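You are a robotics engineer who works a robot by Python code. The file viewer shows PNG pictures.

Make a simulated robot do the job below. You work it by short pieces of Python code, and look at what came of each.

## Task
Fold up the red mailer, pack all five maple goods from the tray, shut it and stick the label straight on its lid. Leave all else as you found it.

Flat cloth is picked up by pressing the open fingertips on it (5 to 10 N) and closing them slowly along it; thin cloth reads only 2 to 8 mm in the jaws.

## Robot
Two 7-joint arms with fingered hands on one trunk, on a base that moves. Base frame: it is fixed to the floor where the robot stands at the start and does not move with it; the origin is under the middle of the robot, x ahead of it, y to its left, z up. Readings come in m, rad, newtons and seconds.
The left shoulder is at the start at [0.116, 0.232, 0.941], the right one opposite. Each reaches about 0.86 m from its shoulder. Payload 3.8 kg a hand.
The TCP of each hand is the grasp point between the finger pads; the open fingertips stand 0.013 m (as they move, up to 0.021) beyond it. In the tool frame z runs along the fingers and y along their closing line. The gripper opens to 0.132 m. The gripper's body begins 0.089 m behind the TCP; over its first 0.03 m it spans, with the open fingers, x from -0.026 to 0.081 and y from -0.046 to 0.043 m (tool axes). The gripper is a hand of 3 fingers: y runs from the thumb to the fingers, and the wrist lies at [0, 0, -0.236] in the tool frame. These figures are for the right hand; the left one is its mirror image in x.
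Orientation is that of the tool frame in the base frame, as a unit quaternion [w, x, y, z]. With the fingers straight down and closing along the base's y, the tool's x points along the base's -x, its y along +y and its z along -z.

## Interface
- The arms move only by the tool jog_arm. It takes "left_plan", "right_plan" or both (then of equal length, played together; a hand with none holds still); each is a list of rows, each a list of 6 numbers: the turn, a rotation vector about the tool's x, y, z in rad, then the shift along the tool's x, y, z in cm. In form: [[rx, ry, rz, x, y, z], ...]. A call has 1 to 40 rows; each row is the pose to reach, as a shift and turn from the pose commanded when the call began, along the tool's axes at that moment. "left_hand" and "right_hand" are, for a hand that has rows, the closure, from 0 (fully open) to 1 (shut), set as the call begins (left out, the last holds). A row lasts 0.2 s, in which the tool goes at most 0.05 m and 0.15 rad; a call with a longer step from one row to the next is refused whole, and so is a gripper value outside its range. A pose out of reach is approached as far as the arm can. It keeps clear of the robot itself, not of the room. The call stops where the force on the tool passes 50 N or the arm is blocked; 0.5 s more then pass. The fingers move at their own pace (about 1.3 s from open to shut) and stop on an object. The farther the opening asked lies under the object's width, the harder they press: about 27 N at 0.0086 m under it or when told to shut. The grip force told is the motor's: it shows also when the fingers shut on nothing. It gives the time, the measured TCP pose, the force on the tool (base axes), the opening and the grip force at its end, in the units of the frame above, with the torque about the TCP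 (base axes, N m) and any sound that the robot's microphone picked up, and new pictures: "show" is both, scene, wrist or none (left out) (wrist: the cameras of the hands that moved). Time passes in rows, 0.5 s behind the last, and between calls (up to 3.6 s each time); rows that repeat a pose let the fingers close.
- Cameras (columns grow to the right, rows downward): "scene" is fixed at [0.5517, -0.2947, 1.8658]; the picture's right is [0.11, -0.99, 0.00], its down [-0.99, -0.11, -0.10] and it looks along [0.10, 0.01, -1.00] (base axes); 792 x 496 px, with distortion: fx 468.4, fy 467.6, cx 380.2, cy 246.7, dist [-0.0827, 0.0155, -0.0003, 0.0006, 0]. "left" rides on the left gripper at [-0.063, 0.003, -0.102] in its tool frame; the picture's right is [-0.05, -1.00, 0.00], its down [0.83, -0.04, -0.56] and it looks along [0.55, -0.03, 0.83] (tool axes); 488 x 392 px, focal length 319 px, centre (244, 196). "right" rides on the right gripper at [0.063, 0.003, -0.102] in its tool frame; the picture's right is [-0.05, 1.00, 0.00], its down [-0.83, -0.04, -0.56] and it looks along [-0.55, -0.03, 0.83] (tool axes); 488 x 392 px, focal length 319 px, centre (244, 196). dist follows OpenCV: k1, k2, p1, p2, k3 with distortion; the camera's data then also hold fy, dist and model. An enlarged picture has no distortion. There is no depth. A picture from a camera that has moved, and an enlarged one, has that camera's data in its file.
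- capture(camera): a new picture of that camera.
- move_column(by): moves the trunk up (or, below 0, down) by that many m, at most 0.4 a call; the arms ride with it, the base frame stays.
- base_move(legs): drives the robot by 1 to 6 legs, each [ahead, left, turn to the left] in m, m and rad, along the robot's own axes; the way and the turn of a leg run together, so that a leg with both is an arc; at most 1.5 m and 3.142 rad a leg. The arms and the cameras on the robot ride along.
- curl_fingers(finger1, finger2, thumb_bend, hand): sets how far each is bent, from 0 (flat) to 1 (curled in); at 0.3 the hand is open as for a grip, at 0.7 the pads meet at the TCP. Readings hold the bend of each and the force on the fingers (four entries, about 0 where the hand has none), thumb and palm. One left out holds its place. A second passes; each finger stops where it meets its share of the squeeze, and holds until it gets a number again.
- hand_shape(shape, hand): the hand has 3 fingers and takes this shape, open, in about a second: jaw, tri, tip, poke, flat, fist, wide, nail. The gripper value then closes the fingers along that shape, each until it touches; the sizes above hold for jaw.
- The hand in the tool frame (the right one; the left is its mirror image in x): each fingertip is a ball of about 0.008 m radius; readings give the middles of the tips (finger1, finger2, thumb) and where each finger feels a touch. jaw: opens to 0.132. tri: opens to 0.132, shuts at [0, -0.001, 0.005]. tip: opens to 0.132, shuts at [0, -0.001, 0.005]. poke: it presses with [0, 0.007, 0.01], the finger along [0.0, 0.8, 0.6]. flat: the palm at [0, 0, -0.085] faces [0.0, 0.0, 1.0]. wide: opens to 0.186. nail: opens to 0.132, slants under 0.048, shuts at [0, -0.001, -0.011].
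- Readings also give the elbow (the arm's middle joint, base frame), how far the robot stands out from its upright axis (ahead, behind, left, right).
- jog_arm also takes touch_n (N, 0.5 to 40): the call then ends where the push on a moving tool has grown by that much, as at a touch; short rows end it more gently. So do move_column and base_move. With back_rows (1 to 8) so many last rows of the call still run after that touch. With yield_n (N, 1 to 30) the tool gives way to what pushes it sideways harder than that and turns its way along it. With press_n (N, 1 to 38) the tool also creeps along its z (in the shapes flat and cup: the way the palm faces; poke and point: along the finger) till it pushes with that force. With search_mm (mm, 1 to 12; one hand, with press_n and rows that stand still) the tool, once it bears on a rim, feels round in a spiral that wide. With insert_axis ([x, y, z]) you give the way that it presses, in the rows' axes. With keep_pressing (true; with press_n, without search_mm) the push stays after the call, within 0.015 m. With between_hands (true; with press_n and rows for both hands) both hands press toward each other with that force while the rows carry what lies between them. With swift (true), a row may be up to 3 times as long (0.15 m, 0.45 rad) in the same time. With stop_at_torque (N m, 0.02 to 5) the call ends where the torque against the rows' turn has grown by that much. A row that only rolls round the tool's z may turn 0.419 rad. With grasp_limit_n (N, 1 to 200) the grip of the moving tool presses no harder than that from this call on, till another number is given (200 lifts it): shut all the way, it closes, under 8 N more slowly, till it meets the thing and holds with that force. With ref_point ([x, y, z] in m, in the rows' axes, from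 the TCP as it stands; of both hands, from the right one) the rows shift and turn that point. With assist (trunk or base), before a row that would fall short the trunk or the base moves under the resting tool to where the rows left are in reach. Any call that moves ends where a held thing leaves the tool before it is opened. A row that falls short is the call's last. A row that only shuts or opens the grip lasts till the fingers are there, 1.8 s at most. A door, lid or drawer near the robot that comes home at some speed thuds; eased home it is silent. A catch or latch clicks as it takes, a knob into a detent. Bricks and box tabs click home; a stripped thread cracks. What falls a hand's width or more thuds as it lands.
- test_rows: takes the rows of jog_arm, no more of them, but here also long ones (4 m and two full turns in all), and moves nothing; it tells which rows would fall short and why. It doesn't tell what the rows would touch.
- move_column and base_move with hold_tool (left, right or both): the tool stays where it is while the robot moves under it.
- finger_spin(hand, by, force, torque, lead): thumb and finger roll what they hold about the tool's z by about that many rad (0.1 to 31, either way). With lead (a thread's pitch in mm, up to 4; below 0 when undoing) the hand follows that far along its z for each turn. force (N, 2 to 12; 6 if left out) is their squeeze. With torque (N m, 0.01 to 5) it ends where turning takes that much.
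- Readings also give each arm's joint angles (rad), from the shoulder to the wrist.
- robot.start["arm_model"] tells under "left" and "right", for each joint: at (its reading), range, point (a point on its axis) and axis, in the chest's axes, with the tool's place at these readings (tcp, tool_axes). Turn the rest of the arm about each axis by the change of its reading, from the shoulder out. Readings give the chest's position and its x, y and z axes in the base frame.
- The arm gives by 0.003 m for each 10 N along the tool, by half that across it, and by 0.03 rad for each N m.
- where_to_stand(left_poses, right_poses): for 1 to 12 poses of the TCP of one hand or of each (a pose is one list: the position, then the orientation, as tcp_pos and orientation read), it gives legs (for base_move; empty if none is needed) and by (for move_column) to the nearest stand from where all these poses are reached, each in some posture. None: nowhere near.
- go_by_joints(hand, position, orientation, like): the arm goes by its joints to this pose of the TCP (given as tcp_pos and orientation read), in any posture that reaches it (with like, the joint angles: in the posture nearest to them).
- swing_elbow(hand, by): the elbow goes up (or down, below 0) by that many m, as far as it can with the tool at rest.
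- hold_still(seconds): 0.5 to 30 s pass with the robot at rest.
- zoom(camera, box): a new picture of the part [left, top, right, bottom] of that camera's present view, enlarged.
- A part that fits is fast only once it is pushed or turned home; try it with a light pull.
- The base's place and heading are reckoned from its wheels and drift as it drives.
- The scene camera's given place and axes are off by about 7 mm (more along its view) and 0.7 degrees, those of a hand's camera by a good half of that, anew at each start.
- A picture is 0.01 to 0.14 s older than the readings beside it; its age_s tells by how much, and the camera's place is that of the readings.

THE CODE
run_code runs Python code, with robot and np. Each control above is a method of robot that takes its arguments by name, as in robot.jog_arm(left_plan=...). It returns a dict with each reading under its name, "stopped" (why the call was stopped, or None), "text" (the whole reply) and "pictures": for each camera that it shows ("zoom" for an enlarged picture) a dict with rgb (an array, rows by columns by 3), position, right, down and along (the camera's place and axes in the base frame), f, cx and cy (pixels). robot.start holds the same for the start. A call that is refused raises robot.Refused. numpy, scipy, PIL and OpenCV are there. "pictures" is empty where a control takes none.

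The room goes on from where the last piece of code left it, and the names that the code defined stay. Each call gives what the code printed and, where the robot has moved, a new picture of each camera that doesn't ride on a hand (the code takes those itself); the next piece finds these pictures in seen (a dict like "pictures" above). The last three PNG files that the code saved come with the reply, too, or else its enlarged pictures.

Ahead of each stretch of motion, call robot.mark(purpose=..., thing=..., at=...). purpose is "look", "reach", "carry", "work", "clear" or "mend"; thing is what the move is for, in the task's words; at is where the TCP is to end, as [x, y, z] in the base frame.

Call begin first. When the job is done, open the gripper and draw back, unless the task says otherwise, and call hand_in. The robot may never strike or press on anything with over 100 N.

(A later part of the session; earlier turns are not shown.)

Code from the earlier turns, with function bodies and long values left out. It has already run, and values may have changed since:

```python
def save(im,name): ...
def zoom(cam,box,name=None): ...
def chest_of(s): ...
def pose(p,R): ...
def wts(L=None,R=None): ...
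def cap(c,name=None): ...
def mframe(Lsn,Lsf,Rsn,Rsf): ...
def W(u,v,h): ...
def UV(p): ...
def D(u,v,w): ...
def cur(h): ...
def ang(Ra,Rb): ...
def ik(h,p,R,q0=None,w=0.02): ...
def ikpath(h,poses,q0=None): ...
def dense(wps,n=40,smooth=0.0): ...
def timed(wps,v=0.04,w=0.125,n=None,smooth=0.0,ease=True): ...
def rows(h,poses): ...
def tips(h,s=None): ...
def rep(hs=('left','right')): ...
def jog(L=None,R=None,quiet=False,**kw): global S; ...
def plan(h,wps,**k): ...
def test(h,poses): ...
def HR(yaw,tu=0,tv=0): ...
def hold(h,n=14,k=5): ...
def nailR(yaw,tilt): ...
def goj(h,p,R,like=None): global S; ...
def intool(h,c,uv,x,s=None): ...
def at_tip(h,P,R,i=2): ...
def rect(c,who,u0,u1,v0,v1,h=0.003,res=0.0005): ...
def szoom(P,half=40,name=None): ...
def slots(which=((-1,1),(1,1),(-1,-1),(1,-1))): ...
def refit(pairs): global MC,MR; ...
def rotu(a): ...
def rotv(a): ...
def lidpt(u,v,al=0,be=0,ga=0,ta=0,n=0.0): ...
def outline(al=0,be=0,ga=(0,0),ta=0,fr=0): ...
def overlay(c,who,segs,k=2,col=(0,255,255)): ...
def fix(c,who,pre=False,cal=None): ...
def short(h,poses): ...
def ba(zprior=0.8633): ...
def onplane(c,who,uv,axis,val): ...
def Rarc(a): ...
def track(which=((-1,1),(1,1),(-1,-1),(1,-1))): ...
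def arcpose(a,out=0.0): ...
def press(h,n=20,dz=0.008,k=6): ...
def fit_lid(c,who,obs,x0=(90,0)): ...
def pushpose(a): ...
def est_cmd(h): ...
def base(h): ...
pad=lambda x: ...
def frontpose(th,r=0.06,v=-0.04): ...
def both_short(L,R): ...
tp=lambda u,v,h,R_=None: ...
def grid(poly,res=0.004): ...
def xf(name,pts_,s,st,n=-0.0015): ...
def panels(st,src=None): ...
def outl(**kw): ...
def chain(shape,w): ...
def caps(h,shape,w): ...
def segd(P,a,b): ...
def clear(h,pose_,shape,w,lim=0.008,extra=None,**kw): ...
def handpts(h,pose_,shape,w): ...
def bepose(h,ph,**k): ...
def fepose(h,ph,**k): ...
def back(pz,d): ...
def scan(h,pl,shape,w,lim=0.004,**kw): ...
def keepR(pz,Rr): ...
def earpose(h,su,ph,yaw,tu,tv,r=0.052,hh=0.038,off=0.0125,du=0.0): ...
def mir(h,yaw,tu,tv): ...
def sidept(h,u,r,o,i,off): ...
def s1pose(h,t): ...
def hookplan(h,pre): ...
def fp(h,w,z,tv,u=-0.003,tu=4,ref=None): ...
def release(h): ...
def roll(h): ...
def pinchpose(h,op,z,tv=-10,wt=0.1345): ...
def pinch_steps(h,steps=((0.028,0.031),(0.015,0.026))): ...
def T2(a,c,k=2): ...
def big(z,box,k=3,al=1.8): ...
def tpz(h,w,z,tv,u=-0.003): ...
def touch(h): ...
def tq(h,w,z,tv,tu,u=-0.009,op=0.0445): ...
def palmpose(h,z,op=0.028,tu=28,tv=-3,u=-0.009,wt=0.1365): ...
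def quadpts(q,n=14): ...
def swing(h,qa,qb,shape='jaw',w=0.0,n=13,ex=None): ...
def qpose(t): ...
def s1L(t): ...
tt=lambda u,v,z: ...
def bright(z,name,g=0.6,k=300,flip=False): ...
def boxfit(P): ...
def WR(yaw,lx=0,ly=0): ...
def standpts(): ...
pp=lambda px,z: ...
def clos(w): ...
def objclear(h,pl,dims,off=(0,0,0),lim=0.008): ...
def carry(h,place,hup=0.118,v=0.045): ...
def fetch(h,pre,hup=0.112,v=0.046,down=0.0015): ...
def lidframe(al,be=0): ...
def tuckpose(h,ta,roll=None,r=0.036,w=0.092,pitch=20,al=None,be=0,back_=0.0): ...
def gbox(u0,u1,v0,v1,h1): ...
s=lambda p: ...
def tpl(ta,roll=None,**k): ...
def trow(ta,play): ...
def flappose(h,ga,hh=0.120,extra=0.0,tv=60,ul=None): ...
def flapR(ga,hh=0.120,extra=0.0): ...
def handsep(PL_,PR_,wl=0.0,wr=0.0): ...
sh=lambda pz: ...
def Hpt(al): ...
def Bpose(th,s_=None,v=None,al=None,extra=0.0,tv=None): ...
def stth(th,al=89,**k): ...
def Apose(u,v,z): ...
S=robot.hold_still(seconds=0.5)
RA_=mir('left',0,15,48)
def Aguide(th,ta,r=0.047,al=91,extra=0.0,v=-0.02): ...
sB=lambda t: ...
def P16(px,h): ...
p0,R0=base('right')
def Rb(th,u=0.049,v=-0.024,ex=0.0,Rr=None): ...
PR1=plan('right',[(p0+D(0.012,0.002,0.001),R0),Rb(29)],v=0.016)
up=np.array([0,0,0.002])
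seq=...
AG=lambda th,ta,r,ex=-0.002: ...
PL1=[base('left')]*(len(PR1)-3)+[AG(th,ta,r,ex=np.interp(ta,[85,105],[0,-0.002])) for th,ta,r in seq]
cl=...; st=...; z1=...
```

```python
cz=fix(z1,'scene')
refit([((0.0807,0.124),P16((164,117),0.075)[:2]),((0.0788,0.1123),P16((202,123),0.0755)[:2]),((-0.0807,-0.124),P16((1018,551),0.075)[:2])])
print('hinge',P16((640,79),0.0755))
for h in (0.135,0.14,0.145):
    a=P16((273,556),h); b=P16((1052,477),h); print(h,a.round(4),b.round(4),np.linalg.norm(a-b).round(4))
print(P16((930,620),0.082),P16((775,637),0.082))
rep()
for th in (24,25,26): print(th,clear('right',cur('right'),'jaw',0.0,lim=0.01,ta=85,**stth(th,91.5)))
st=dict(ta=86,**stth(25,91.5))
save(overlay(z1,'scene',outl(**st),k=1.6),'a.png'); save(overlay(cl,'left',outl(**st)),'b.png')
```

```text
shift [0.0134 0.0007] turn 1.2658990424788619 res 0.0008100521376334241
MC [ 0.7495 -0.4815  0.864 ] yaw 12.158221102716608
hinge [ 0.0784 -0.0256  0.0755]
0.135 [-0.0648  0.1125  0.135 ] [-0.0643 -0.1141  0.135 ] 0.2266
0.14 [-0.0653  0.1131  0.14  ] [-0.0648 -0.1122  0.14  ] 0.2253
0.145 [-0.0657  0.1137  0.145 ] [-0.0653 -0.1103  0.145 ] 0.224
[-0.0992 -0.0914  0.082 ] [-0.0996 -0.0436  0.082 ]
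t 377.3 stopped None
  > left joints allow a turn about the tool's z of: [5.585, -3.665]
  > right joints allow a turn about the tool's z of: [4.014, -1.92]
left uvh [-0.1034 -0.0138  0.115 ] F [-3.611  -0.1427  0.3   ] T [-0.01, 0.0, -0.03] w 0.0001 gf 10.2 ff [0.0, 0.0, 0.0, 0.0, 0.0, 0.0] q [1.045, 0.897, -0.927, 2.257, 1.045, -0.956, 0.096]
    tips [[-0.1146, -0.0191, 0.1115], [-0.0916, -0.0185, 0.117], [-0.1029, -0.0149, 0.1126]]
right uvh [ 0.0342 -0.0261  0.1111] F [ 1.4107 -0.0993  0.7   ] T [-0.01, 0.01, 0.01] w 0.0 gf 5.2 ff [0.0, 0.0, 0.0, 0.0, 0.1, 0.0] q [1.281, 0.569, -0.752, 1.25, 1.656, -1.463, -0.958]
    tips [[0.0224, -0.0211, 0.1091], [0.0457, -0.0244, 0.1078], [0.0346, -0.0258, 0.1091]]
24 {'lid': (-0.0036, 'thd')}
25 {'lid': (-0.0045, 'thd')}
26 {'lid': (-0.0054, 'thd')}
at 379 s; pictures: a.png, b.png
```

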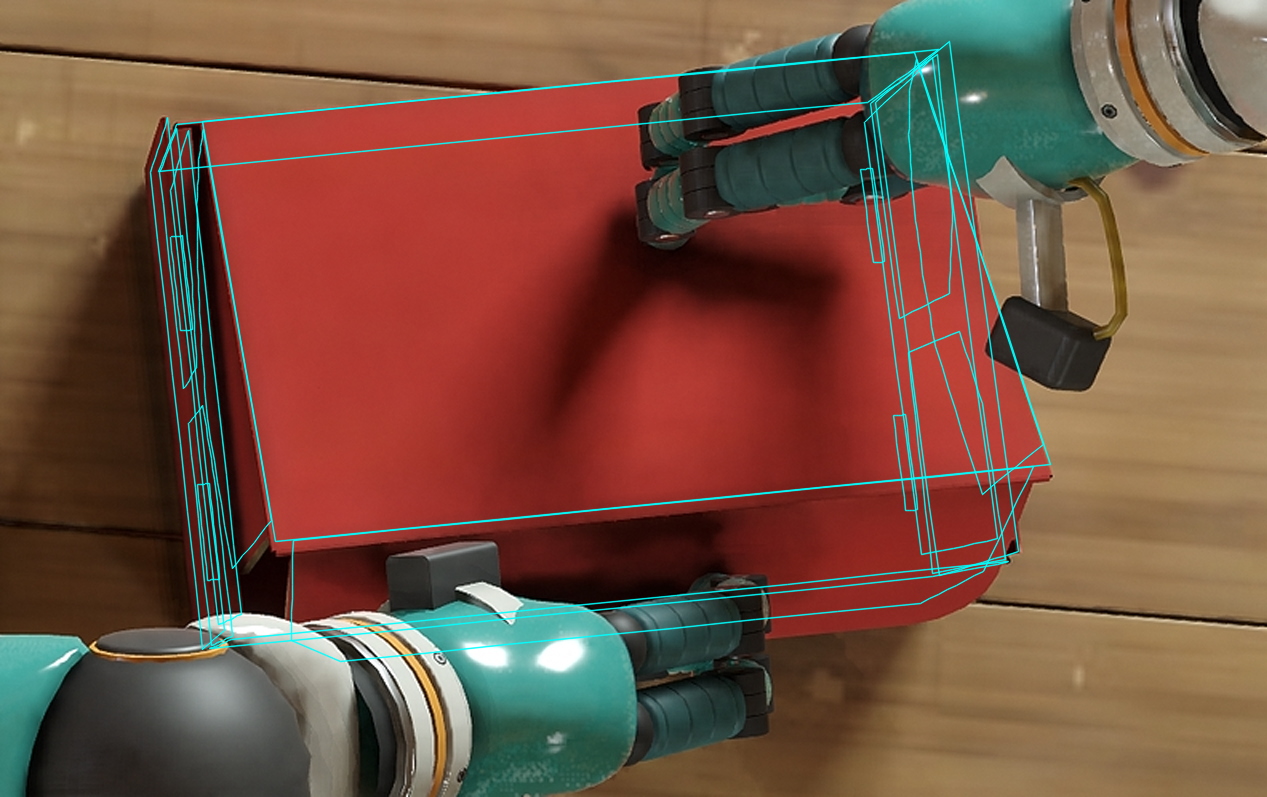

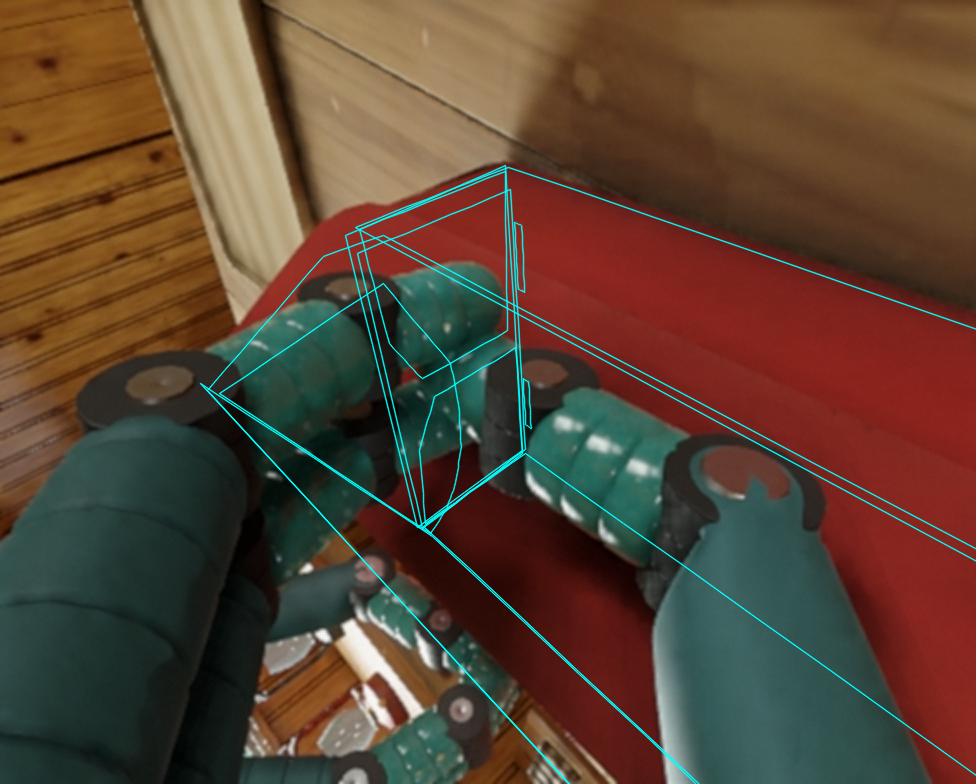

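```python
def Rh(th,s_=0.027,v=-0.018,tv=14,ex=0.0,al=91.5,tu=0):
    t=np.radians(th); c=Hpt(al)+s_*np.array([-np.cos(t),np.sin(t)])+(0.0102+ex)*np.array([np.sin(t),np.cos(t)])
    Rr=mir('right',0,tu,tv); return (W(c[0],v,c[1])-Rr@np.array([0.012,0.0,0.002]),Rr)
p0,R0=base('right')
tgt=Rh(29,ex=-0.001)
print(UV(p0),UV(tgt[0]), UV(tgt[0]+tgt[1]@np.array([0.012,0,0.002])))
PR1=plan('right',[tgt],v=0.016,w=0.11)
RA_old=RA_.copy()
AG=lambda th,ta,r,ex=-0.002,v=-0.016: (Aguide(th,ta,r,al=91.5,v=v,extra=ex)[0]+up,RA_)
PL1=plan('left',[AG(29,66,0.051,ex=0.002)],v=0.006)
print(len(PL1),len(PR1))
print([UV(p).round(4).tolist() for p,_ in PL1]); print([UV(p).round(4).tolist() for p,_ in PR1])
print(handsep(PL1,PR1)); print(both_short(PL1,PR1))
print(clear('right',tgt,'jaw',0.0,lim=0.01,ta=85,**stth(29,91.5)))
```

```text
[ 0.0351 -0.0255  0.1122] [ 0.0717 -0.0185  0.0969] [ 0.0597 -0.018   0.0949]
6 5
[[-0.1016, -0.0152, 0.1172], [-0.105, -0.0152, 0.1201], [-0.1088, -0.0153, 0.1232], [-0.1125, -0.0153, 0.1264], [-0.1159, -0.0153, 0.1292], [-0.1176, -0.0154, 0.1307]]
[[0.0395, -0.0246, 0.1104], [0.0484, -0.0229, 0.1066], [0.0583, -0.021, 0.1025], [0.0672, -0.0193, 0.0987], [0.0717, -0.0185, 0.0969]]
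[0.077, 0.08, 0.086, 0.093, 0.097, 0.099]
False
{'lid': (-0.0039, 'f1d'), 'back': (0.0086, 'thd')}
at 381 s; pictures: scene
```

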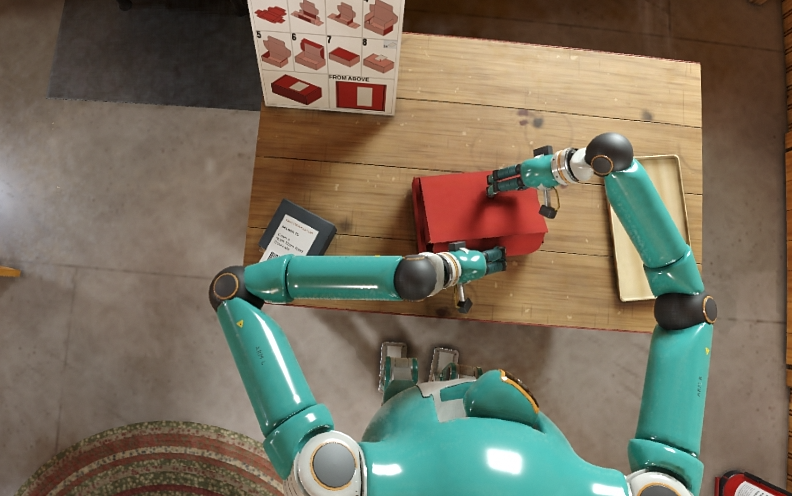

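```python
robot.mark(purpose='mend',thing='mailer lid',at=[float(x) for x in PR1[-1][0]])
jog(L=PL1,R=PR1+[PR1[-1]]*2)
z1=zoom('scene',[405,150,565,270]); st=dict(ta=66,**stth(29,91.5))
save(overlay(z1,'scene',outl(**st),k=1.6),'a.png'); bright(z1,'b.png'); cl=cap('left'); save(overlay(cl,'left',outl(**st)),'c.png')
```

```text
t 383.3 stopped None
  > left joints allow a turn about the tool's z of: [5.585, -3.665]
  > right joints allow a turn about the tool's z of: [4.014, -1.92]
left uvh [-0.1197 -0.0156  0.1263] F [-0.9144  0.5039  1.2   ] T [0.03, 0.02, 0.02] w 0.0001 gf 21.9 ff [0.0, 0.0, 0.0, 0.0, 0.0, 0.1] q [1.063, 0.89, -0.911, 2.318, 1.026, -1.009, 0.168]
    tips [[-0.1313, -0.0196, 0.1219], [-0.1076, -0.0202, 0.1269], [-0.1197, -0.0177, 0.1248]]
right uvh [ 0.0712 -0.017   0.0976] F [-0.1113  0.4332  4.1   ] T [0.02, 0.04, -0.02] w 0.0 gf 15.9 ff [0.0, 0.0, 0.1, 0.0, 0.1, 0.0] q [1.529, 0.377, -0.949, 0.944, 1.463, -1.578, -0.956]
    tips [[0.0593, -0.0133, 0.094], [0.0837, -0.0157, 0.0942], [0.0715, -0.0177, 0.095]]
at 385 s; pictures: scene, a.png, b.png, c.png
```

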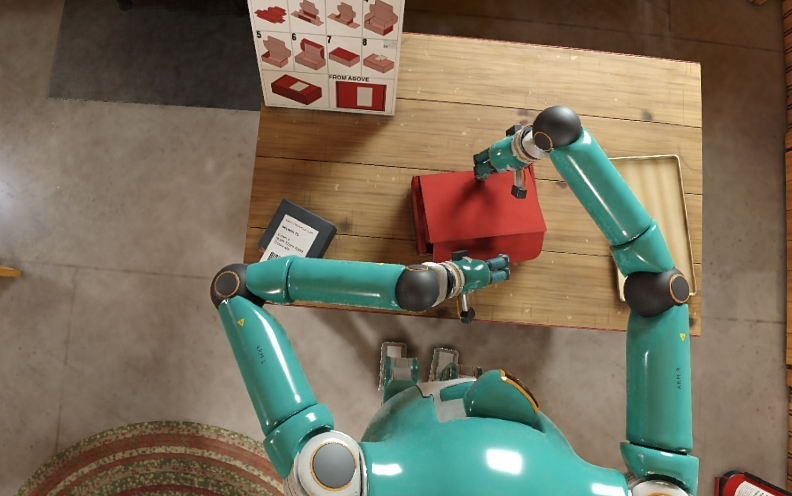

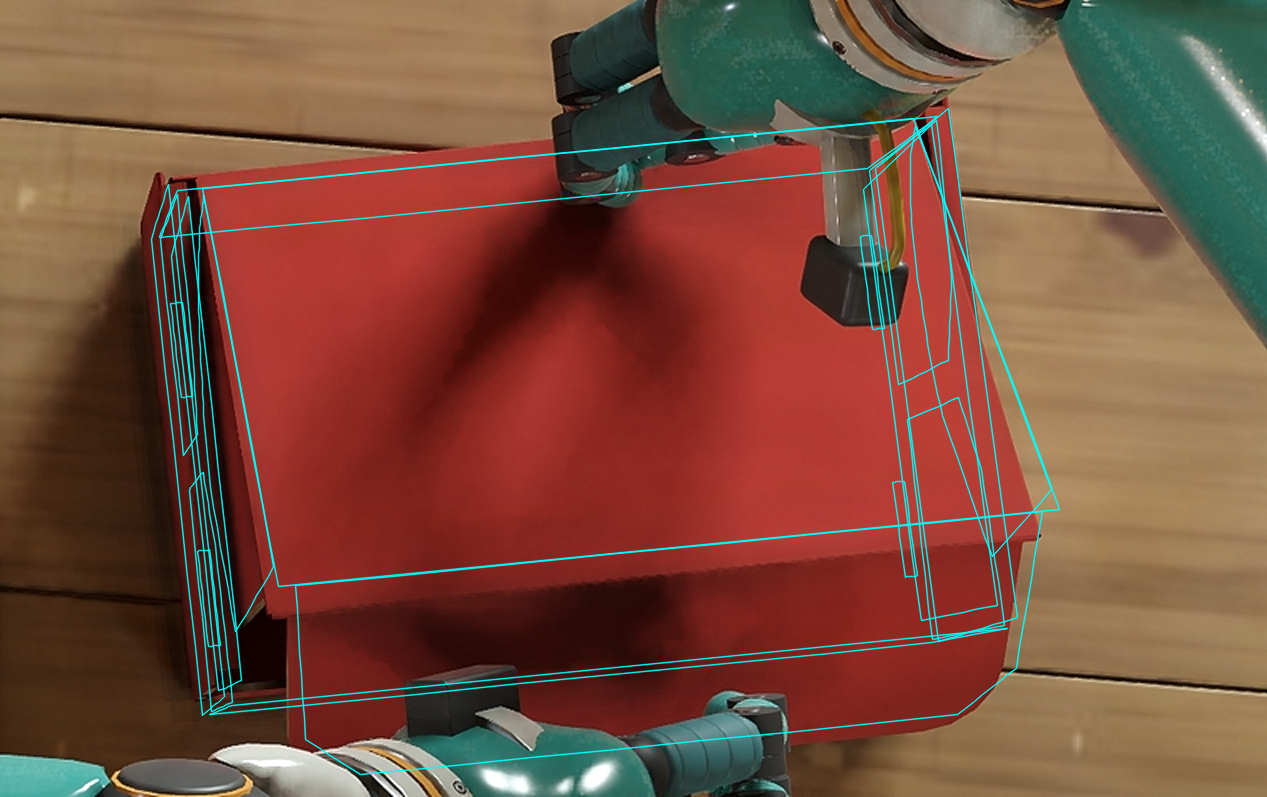

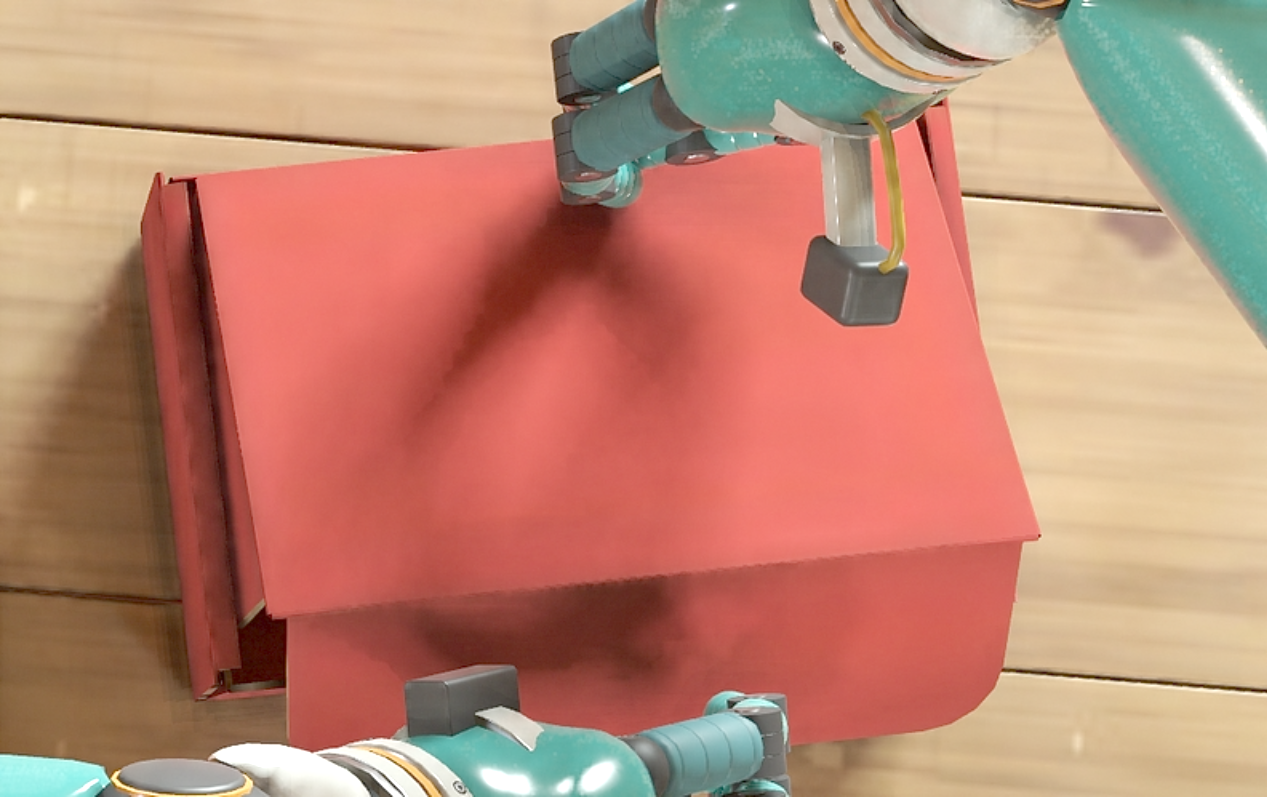

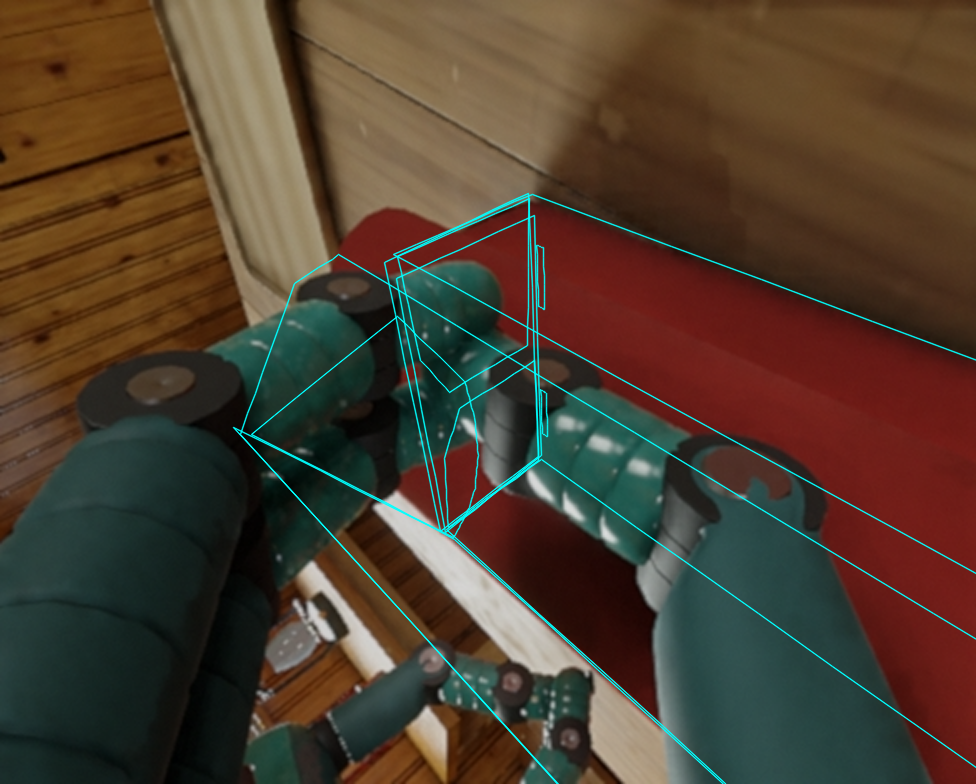

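```python
cz=fix(z1,'scene')
refit([((0.0807,0.124),P16((160,172),0.075)[:2]),((0.0788,0.1123),P16((196,178),0.0755)[:2]),((-0.0807,0.124),P16((212,697),0.075)[:2]),((0.0807,-0.124),P16((946,98),0.075)[:2]),((-0.0807,-0.124),P16((1014,603),0.075)[:2])])
for h in (0.125,0.13,0.135):
    a=P16((268,617),h); b=P16((1041,538),h); print(h,a.round(4),b.round(4),np.linalg.norm(a-b).round(4))
print(P16((930,731),0.085),P16((800,743),0.085))
rep()
p0,R0=base('right'); print(UV(p0),UV(Rh(29)[0]))
```

```text
shift [0.0033 0.0011] turn 0.17998665466923341 res 0.0024725275438828714
MC [ 0.7525 -0.4797  0.864 ] yaw 12.338207757385842
0.125 [-0.0652  0.1117  0.125 ] [-0.0653 -0.1162  0.125 ] 0.2278
0.13 [-0.0657  0.1123  0.13  ] [-0.0657 -0.1143  0.13  ] 0.2266
0.135 [-0.0661  0.1129  0.135 ] [-0.0662 -0.1124  0.135 ] 0.2253
[-0.1166 -0.0895  0.085 ] [-0.1161 -0.0497  0.085 ]
t 383.3 stopped None
  > left joints allow a turn about the tool's z of: [5.585, -3.665]
  > right joints allow a turn about the tool's z of: [4.014, -1.92]
left uvh [-0.1231 -0.0163  0.1263] F [-0.9128  0.5068  1.2   ] T [0.03, 0.02, 0.02] w 0.0001 gf 21.9 ff [0.0, 0.0, 0.0, 0.0, 0.0, 0.1] q [1.063, 0.89, -0.911, 2.318, 1.026, -1.009, 0.168]
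    tips [[-0.1347, -0.0203, 0.1219], [-0.111, -0.021, 0.1269], [-0.1231, -0.0185, 0.1248]]
right uvh [ 0.0678 -0.0183  0.0976] F [-0.1099  0.4335  4.1   ] T [0.02, 0.04, -0.02] w 0.0 gf 15.9 ff [0.0, 0.0, 0.1, 0.0, 0.1, 0.0] q [1.529, 0.377, -0.949, 0.944, 1.463, -1.578, -0.956]
    tips [[0.056, -0.0146, 0.094], [0.0803, -0.0171, 0.0942], [0.0681, -0.019, 0.095]]
[ 0.0683 -0.0198  0.0969] [ 0.0721 -0.0185  0.0977]
at 385 s; pictures: none, as the robot has not moved
```

```python
PR1=[(p0+[0,0,0.0025],R0),(p0+[0,0,0.0048],R0),(p0+[0,0,0.0048],R0)]
PL1=plan('left',[AG(29,66,0.051,ex=0.002)],v=0.004)
jog(L=PL1,R=PR1)
z1=zoom('scene',[405,150,565,270]); st=dict(ta=66,**stth(29,91.5))
save(overlay(z1,'scene',outl(**st),k=1.6),'a.png'); cl=cap('left'); save(overlay(cl,'left',outl(**st)),'c.png')
```

```text
t 388.2 stopped None
  > left joints allow a turn about the tool's z of: [5.585, -3.665]
  > right joints allow a turn about the tool's z of: [4.014, -1.92]
left uvh [-0.118  -0.0127  0.1276] F [-0.116  -0.9983  0.3   ] T [0.03, 0.0, 0.01] w 0.0001 gf 26.8 ff [0.0, 0.0, 0.0, 0.1, 0.0, 0.0] q [1.063, 0.902, -0.908, 2.309, 1.044, -0.998, 0.15]
    tips [[-0.1296, -0.0167, 0.1232], [-0.1059, -0.0174, 0.1282], [-0.1182, -0.0143, 0.1278]]
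right uvh [ 0.0684 -0.019   0.1002] F [ 0.7083 -0.9738  0.8   ] T [0.01, -0.04, -0.03] w 0.0 gf 27.6 ff [0.1, 0.0, 0.1, 0.1, 0.1, 0.1] q [1.532, 0.38, -0.946, 0.946, 1.464, -1.581, -0.956]
    tips [[0.0563, -0.0153, 0.0969], [0.0802, -0.0193, 0.0977], [0.0685, -0.0183, 0.0995]]
at 390 s; pictures: scene, a.png, c.png
```

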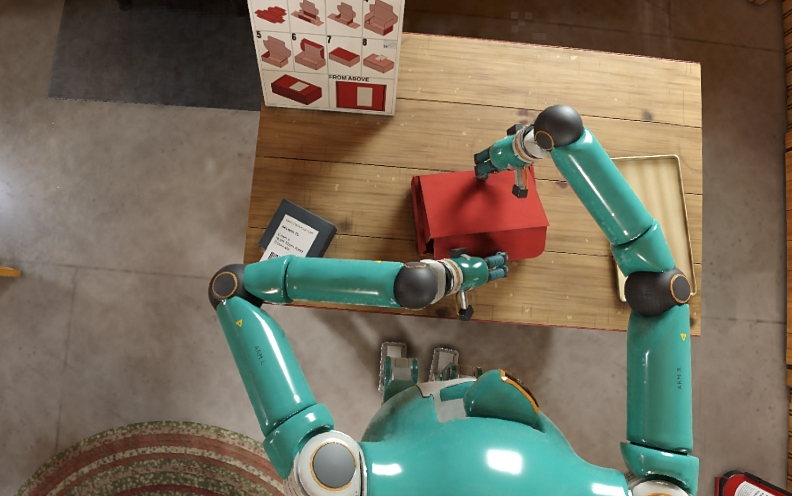

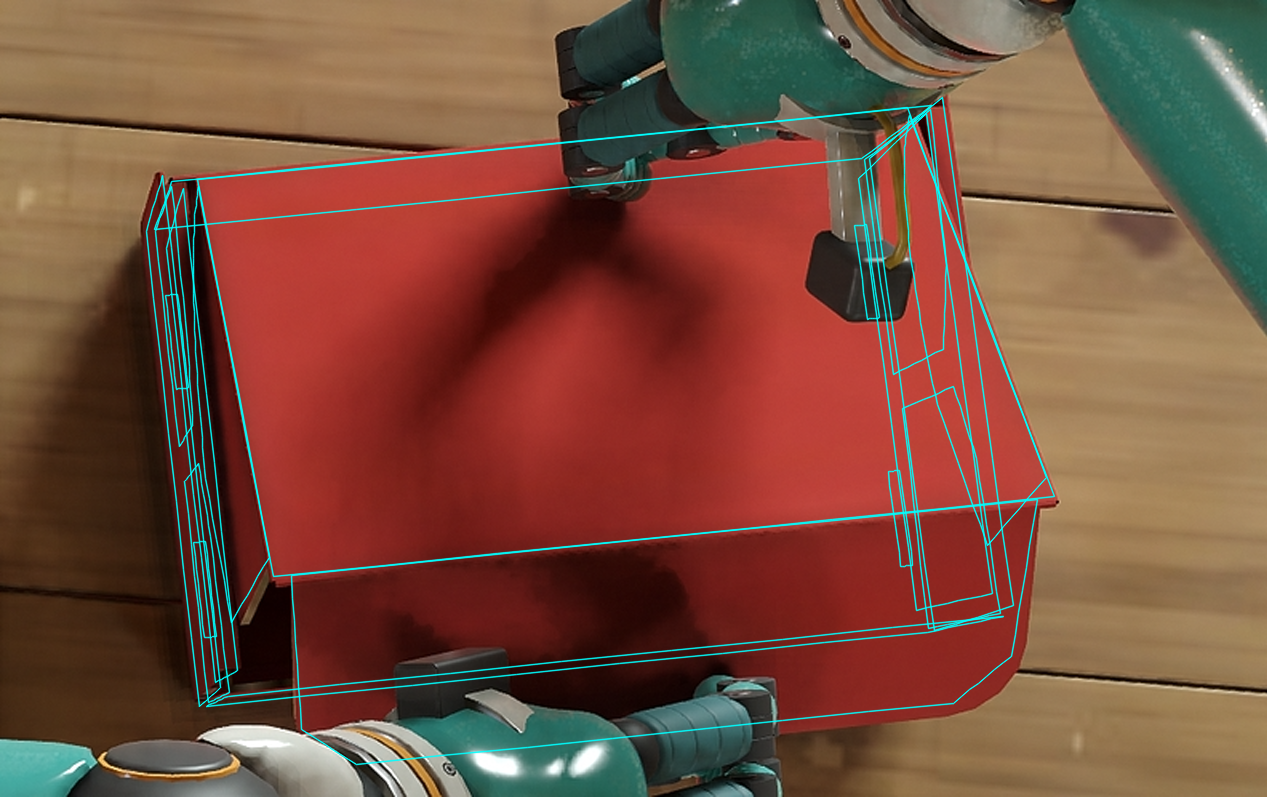

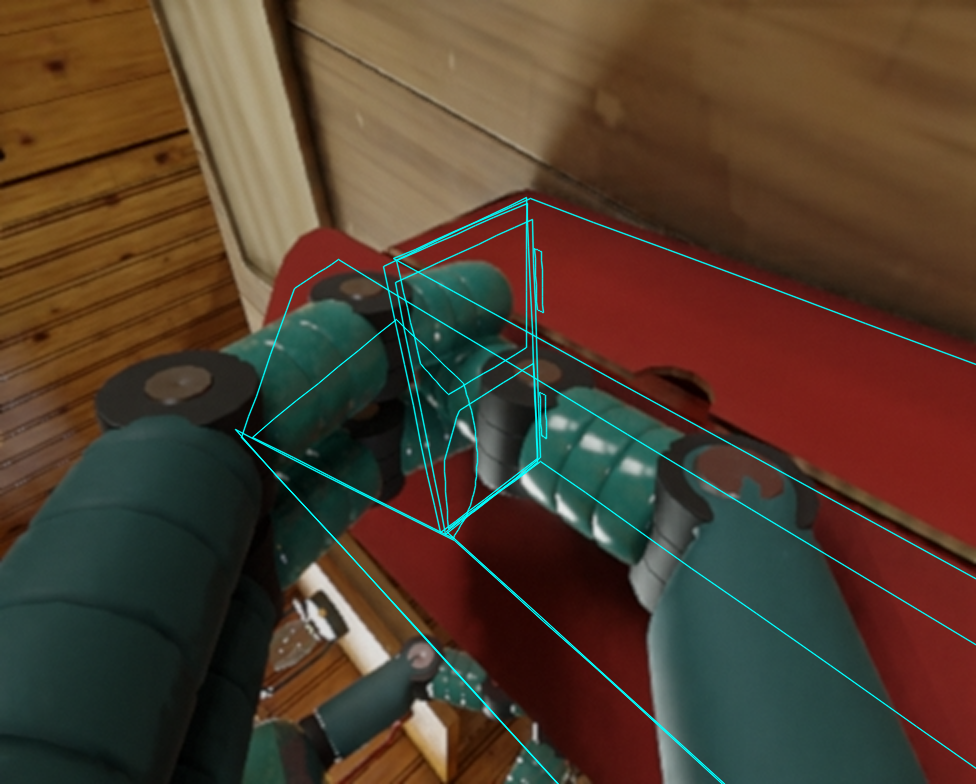

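```python
p0,R0=base('right')
Rs=mir('right',0,10,18); F1=np.array([0.012,0.0,0.002])
def Rstop(u,h,v=-0.017): return (W(u,v,h)-Rs@F1,Rs)
st=dict(ta=66,**stth(29,91.5))
for u in (0.090,0.091,0.092,0.093): print(u,clear('right',Rstop(u,0.064),'jaw',0.0,lim=0.012,**st))
PR1=plan('right',[Rstop(0.088,0.096),Rstop(0.097,0.082),Rstop(0.095,0.066),Rstop(0.0915,0.064)],v=0.018,w=0.1,smooth=0.004)
print([UV(p+R@F1).round(4).tolist() for p,R in PR1]); scan('right',PR1,'jaw',0.0,lim=0.002,**st)
seq=[(29,70,.051),(29,76,.0505),(29,83,.050),(29,90,.049),(29,96,.048),(29,101,.047),(28.5,104,.046),(28.5,105,.0455)]
PL1=[base('left')]*(len(PR1)-2)+[(AG(th,ta,r,ex=np.interp(ta,[66,105],[0.0,-0.003]))[0]+[0,0,0.001],RA_) for th,ta,r in seq]
print([UV(p).round(4).tolist() for p,_ in PL1]); print(both_short(PL1,PR1))
print(ikpath('right',PR1,np.array(S['right_joint angles']))[-1])
```

```text
0.09 {'back': (-0.0022, 'f1d'), 'lid': (-0.0017, 'f1d')}
0.091 {'back': (-0.0013, 'f1d'), 'lid': (-0.0007, 'f1d')}
0.092 {'back': (-0.0003, 'f1d'), 'lid': (0.0003, 'f1d')}
0.093 {'back': (0.0007, 'f1d'), 'lid': (0.0013, 'f1d')}
[[0.0643, -0.0187, 0.0988], [0.0805, -0.0176, 0.0969], [0.0941, -0.017, 0.0865], [0.0956, -0.017, 0.0706], [0.0915, -0.017, 0.064]]
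 row 0 {'lid': (0.0015, 'f1d')}
 row 4 {'back': (-0.0008, 'f1d'), 'lid': (-0.0002, 'f1d')}
[[-0.1176, -0.0153, 0.1307], [-0.1176, -0.0153, 0.1307], [-0.1176, -0.0153, 0.1307], [-0.1145, -0.0153, 0.1266], [-0.1108, -0.0153, 0.1221], [-0.1061, -0.0153, 0.1174], [-0.1006, -0.0153, 0.1138], [-0.0955, -0.0153, 0.1115], [-0.0912, -0.0153, 0.1102], [-0.0887, -0.0153, 0.1087], [-0.0878, -0.0153, 0.1089]]
False
(array([ 1.5226,  0.4409, -1.1274,  0.9866,  1.5508, -1.2752, -0.9914]), 0.0, 0.0, array([ 0.6095, -0.7512,  1.1497]))
at 392 s; pictures: scene
```

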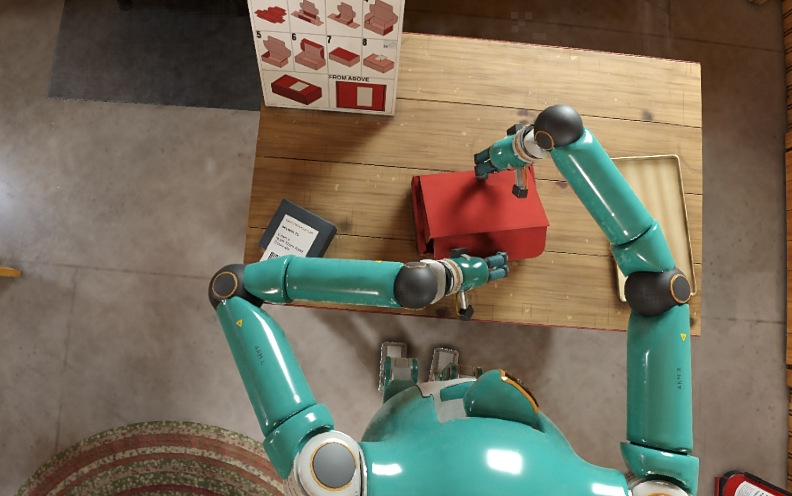

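```python
PR1=plan('right',[Rstop(0.088,0.096),Rstop(0.097,0.082),Rstop(0.095,0.066),Rstop(0.0905,0.064)],v=0.018,w=0.1,smooth=0.004)
PR1+= [Rstop(u,0.064) for u in np.linspace(0.090,0.087,len(PL1)-len(PR1))]
if not both_short(PL1,PR1):
    robot.mark(purpose='work',thing='mailer tuck flap',at=[float(x) for x in PL1[-1][0]])
    jog(L=PL1+[PL1[-1]],R=PR1+[PR1[-1]])
    z1=zoom('scene',[405,150,565,270]); st=dict(ta=104,**stth(28.5,91.5))
    save(overlay(z1,'scene',outl(**st),k=1.6),'a.png'); bright(z1,'b.png'); cl=cap('left'); bright(cl,'c.png')
```

```text
t 396.7 stopped None
  > left joints allow a turn about the tool's z of: [5.76, -3.84]
  > right joints allow a turn about the tool's z of: [4.014, -1.92]
left uvh [-0.0892 -0.0156  0.1066] F [-3.2512 -0.8243  1.2   ] T [-0.01, 0.02, -0.04] w 0.0001 gf 14.0 ff [0.0, 0.0, 0.1, 0.0, 0.0, 0.0] q [1.042, 0.901, -0.932, 2.201, 1.08, -0.922, 0.035]
    tips [[-0.1007, -0.0194, 0.1037], [-0.0777, -0.0209, 0.1077], [-0.0895, -0.0172, 0.1068]]
right uvh [ 0.1    -0.0176  0.0673] F [ 4.9639  1.1663 -0.5   ] T [-0.02, 0.04, -0.1] w 0.0 gf 27.1 ff [0.0, 0.0, 0.0, 0.1, 0.0, 0.0] q [1.436, 0.398, -0.932, 1.005, 1.368, -1.375, -0.986]
    tips [[0.0887, -0.0136, 0.0623], [0.1121, -0.018, 0.0668], [0.1002, -0.0169, 0.0667]]
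at 399 s; pictures: scene, a.png, b.png, c.png
```

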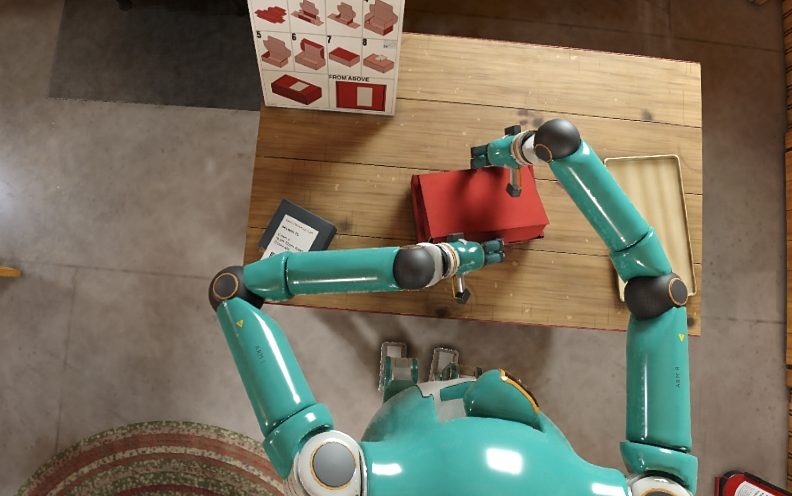

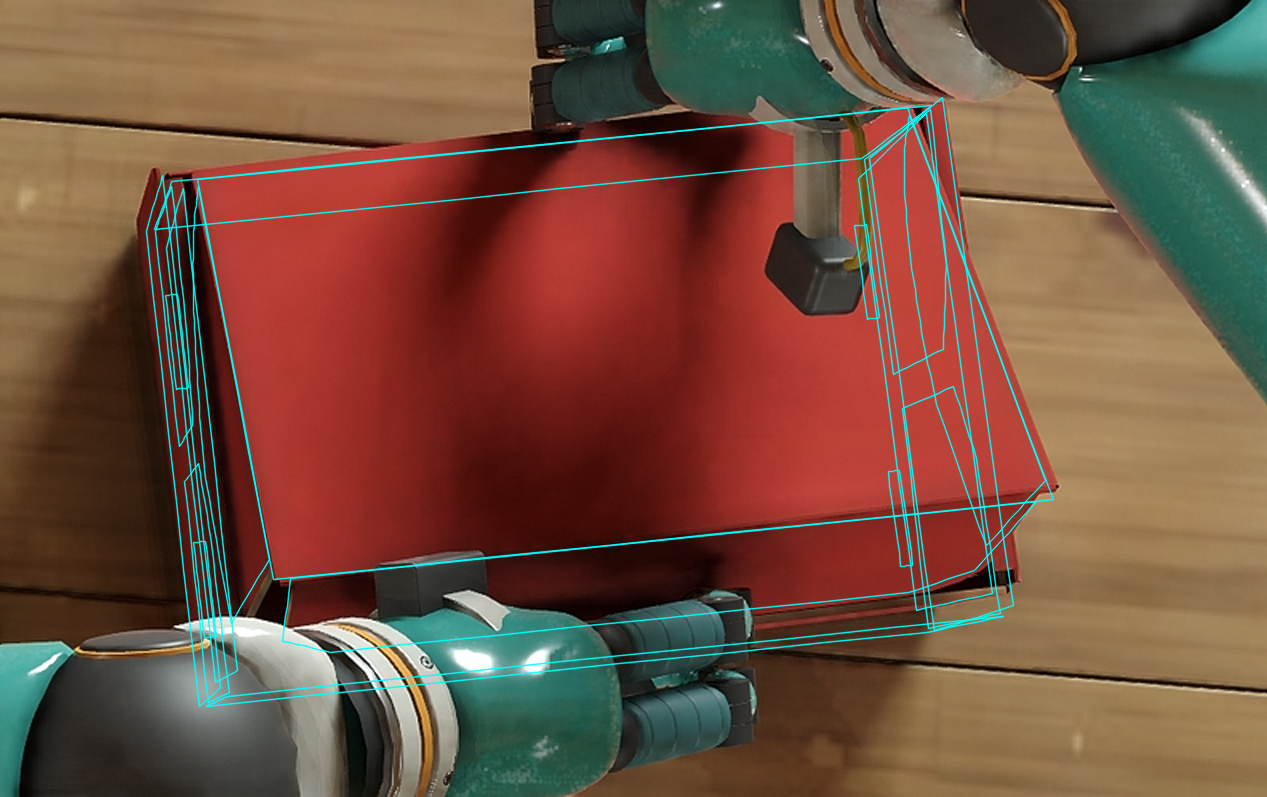

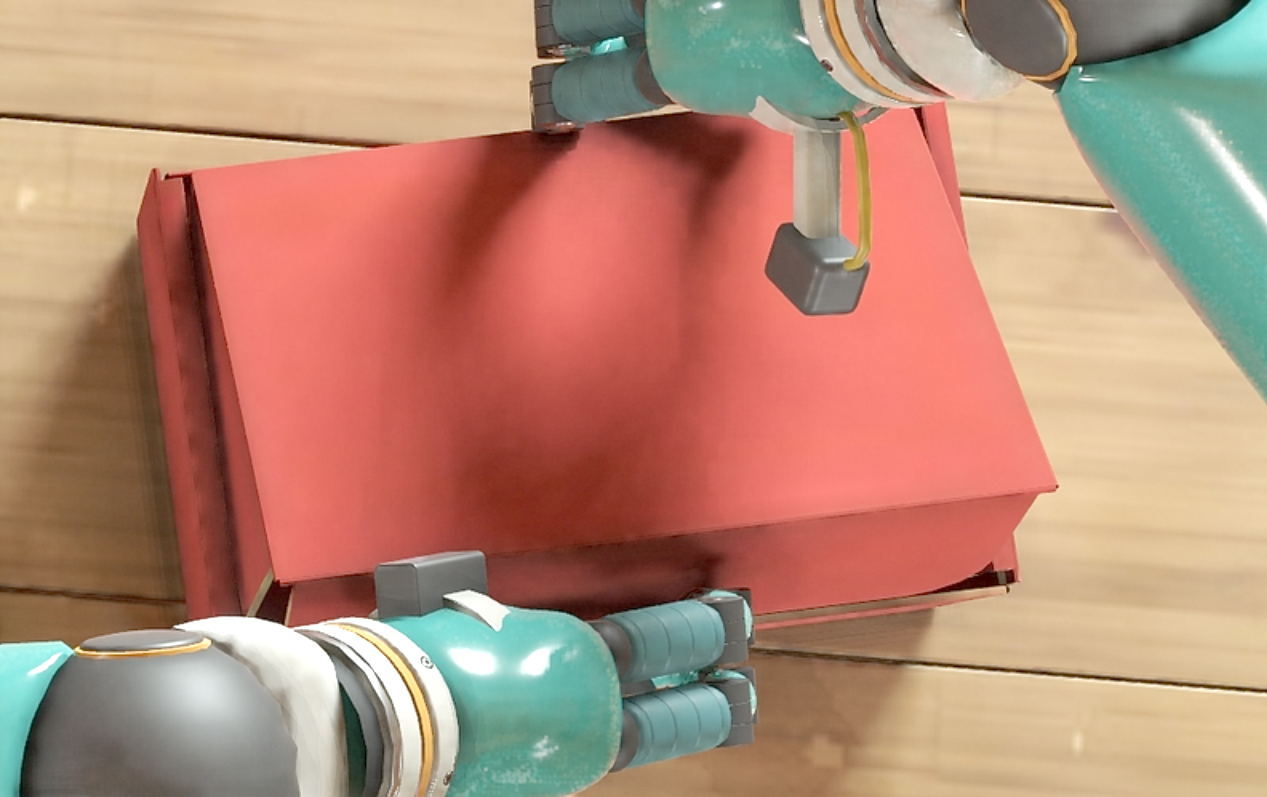

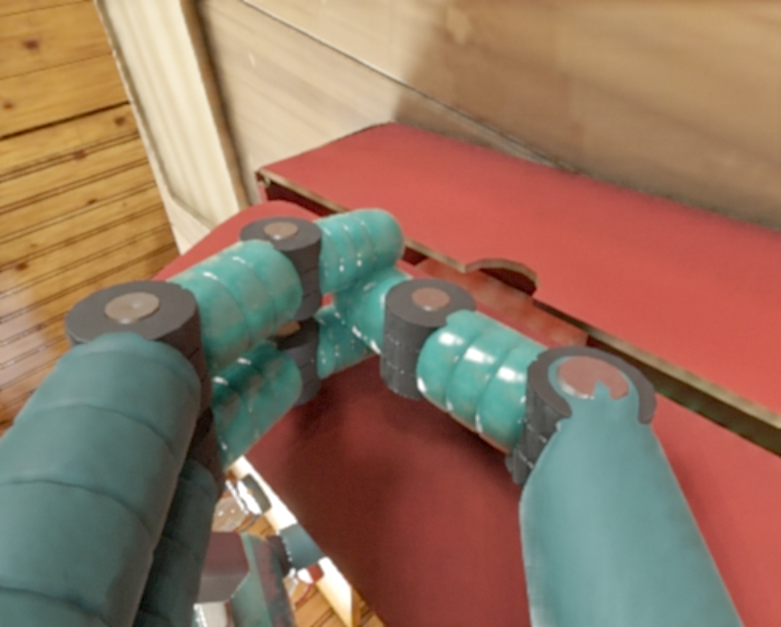

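```python
cz=fix(z1,'scene')
refit([((0.0807,0.124),P16((154,168),0.075)[:2]),((0.0788,0.1123),P16((191,171),0.0755)[:2]),((-0.0807,-0.124),P16((1019,582),0.075)[:2])])
for h in (0.14,0.145,0.15):
    a=P16((275,585),h); b=P16((1057,489),h); print(h,a.round(4),b.round(4),np.linalg.norm(a-b).round(4))
z2=zoom('scene',[490,225,560,260]); bright(z2,'a.png')
z3=zoom('left',[130,90,488,300]); bright(z3,'b.png')
st=dict(ta=101,**stth(28,91.5)); save(overlay(z2,'scene',outl(**st),k=1.6),'c.png')
rep()
```

```text
shift [ 0.005  -0.0006] turn 1.1623463372624014 res 0.0003837458497163021
MC [ 0.7575 -0.4792  0.864 ] yaw 13.500554094648242
0.14 [-0.0604  0.1123  0.14  ] [-0.0604 -0.1153  0.14  ] 0.2276
0.145 [-0.0609  0.1129  0.145 ] [-0.0609 -0.1133  0.145 ] 0.2262
0.15 [-0.0614  0.1136  0.15  ] [-0.0615 -0.1114  0.15  ] 0.2249
t 396.7 stopped None
  > left joints allow a turn about the tool's z of: [5.76, -3.84]
  > right joints allow a turn about the tool's z of: [4.014, -1.92]
left uvh [-0.0945 -0.0131  0.1066] F [-3.2673 -0.7582  1.2   ] T [-0.01, 0.02, -0.04] w 0.0001 gf 14.0 ff [0.0, 0.0, 0.1, 0.0, 0.0, 0.0] q [1.042, 0.901, -0.932, 2.201, 1.08, -0.922, 0.035]
    tips [[-0.106, -0.0166, 0.1037], [-0.0831, -0.0187, 0.1077], [-0.0948, -0.0147, 0.1068]]
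right uvh [ 0.0946 -0.019   0.0673] F [ 4.9865  1.0653 -0.5   ] T [-0.02, 0.04, -0.1] w 0.0 gf 27.1 ff [0.0, 0.0, 0.0, 0.1, 0.0, 0.0] q [1.436, 0.398, -0.932, 1.005, 1.368, -1.375, -0.986]
    tips [[0.0834, -0.0147, 0.0623], [0.1067, -0.0196, 0.0668], [0.0949, -0.0183, 0.0667]]
at 402 s; pictures: a.png, b.png, c.png
```

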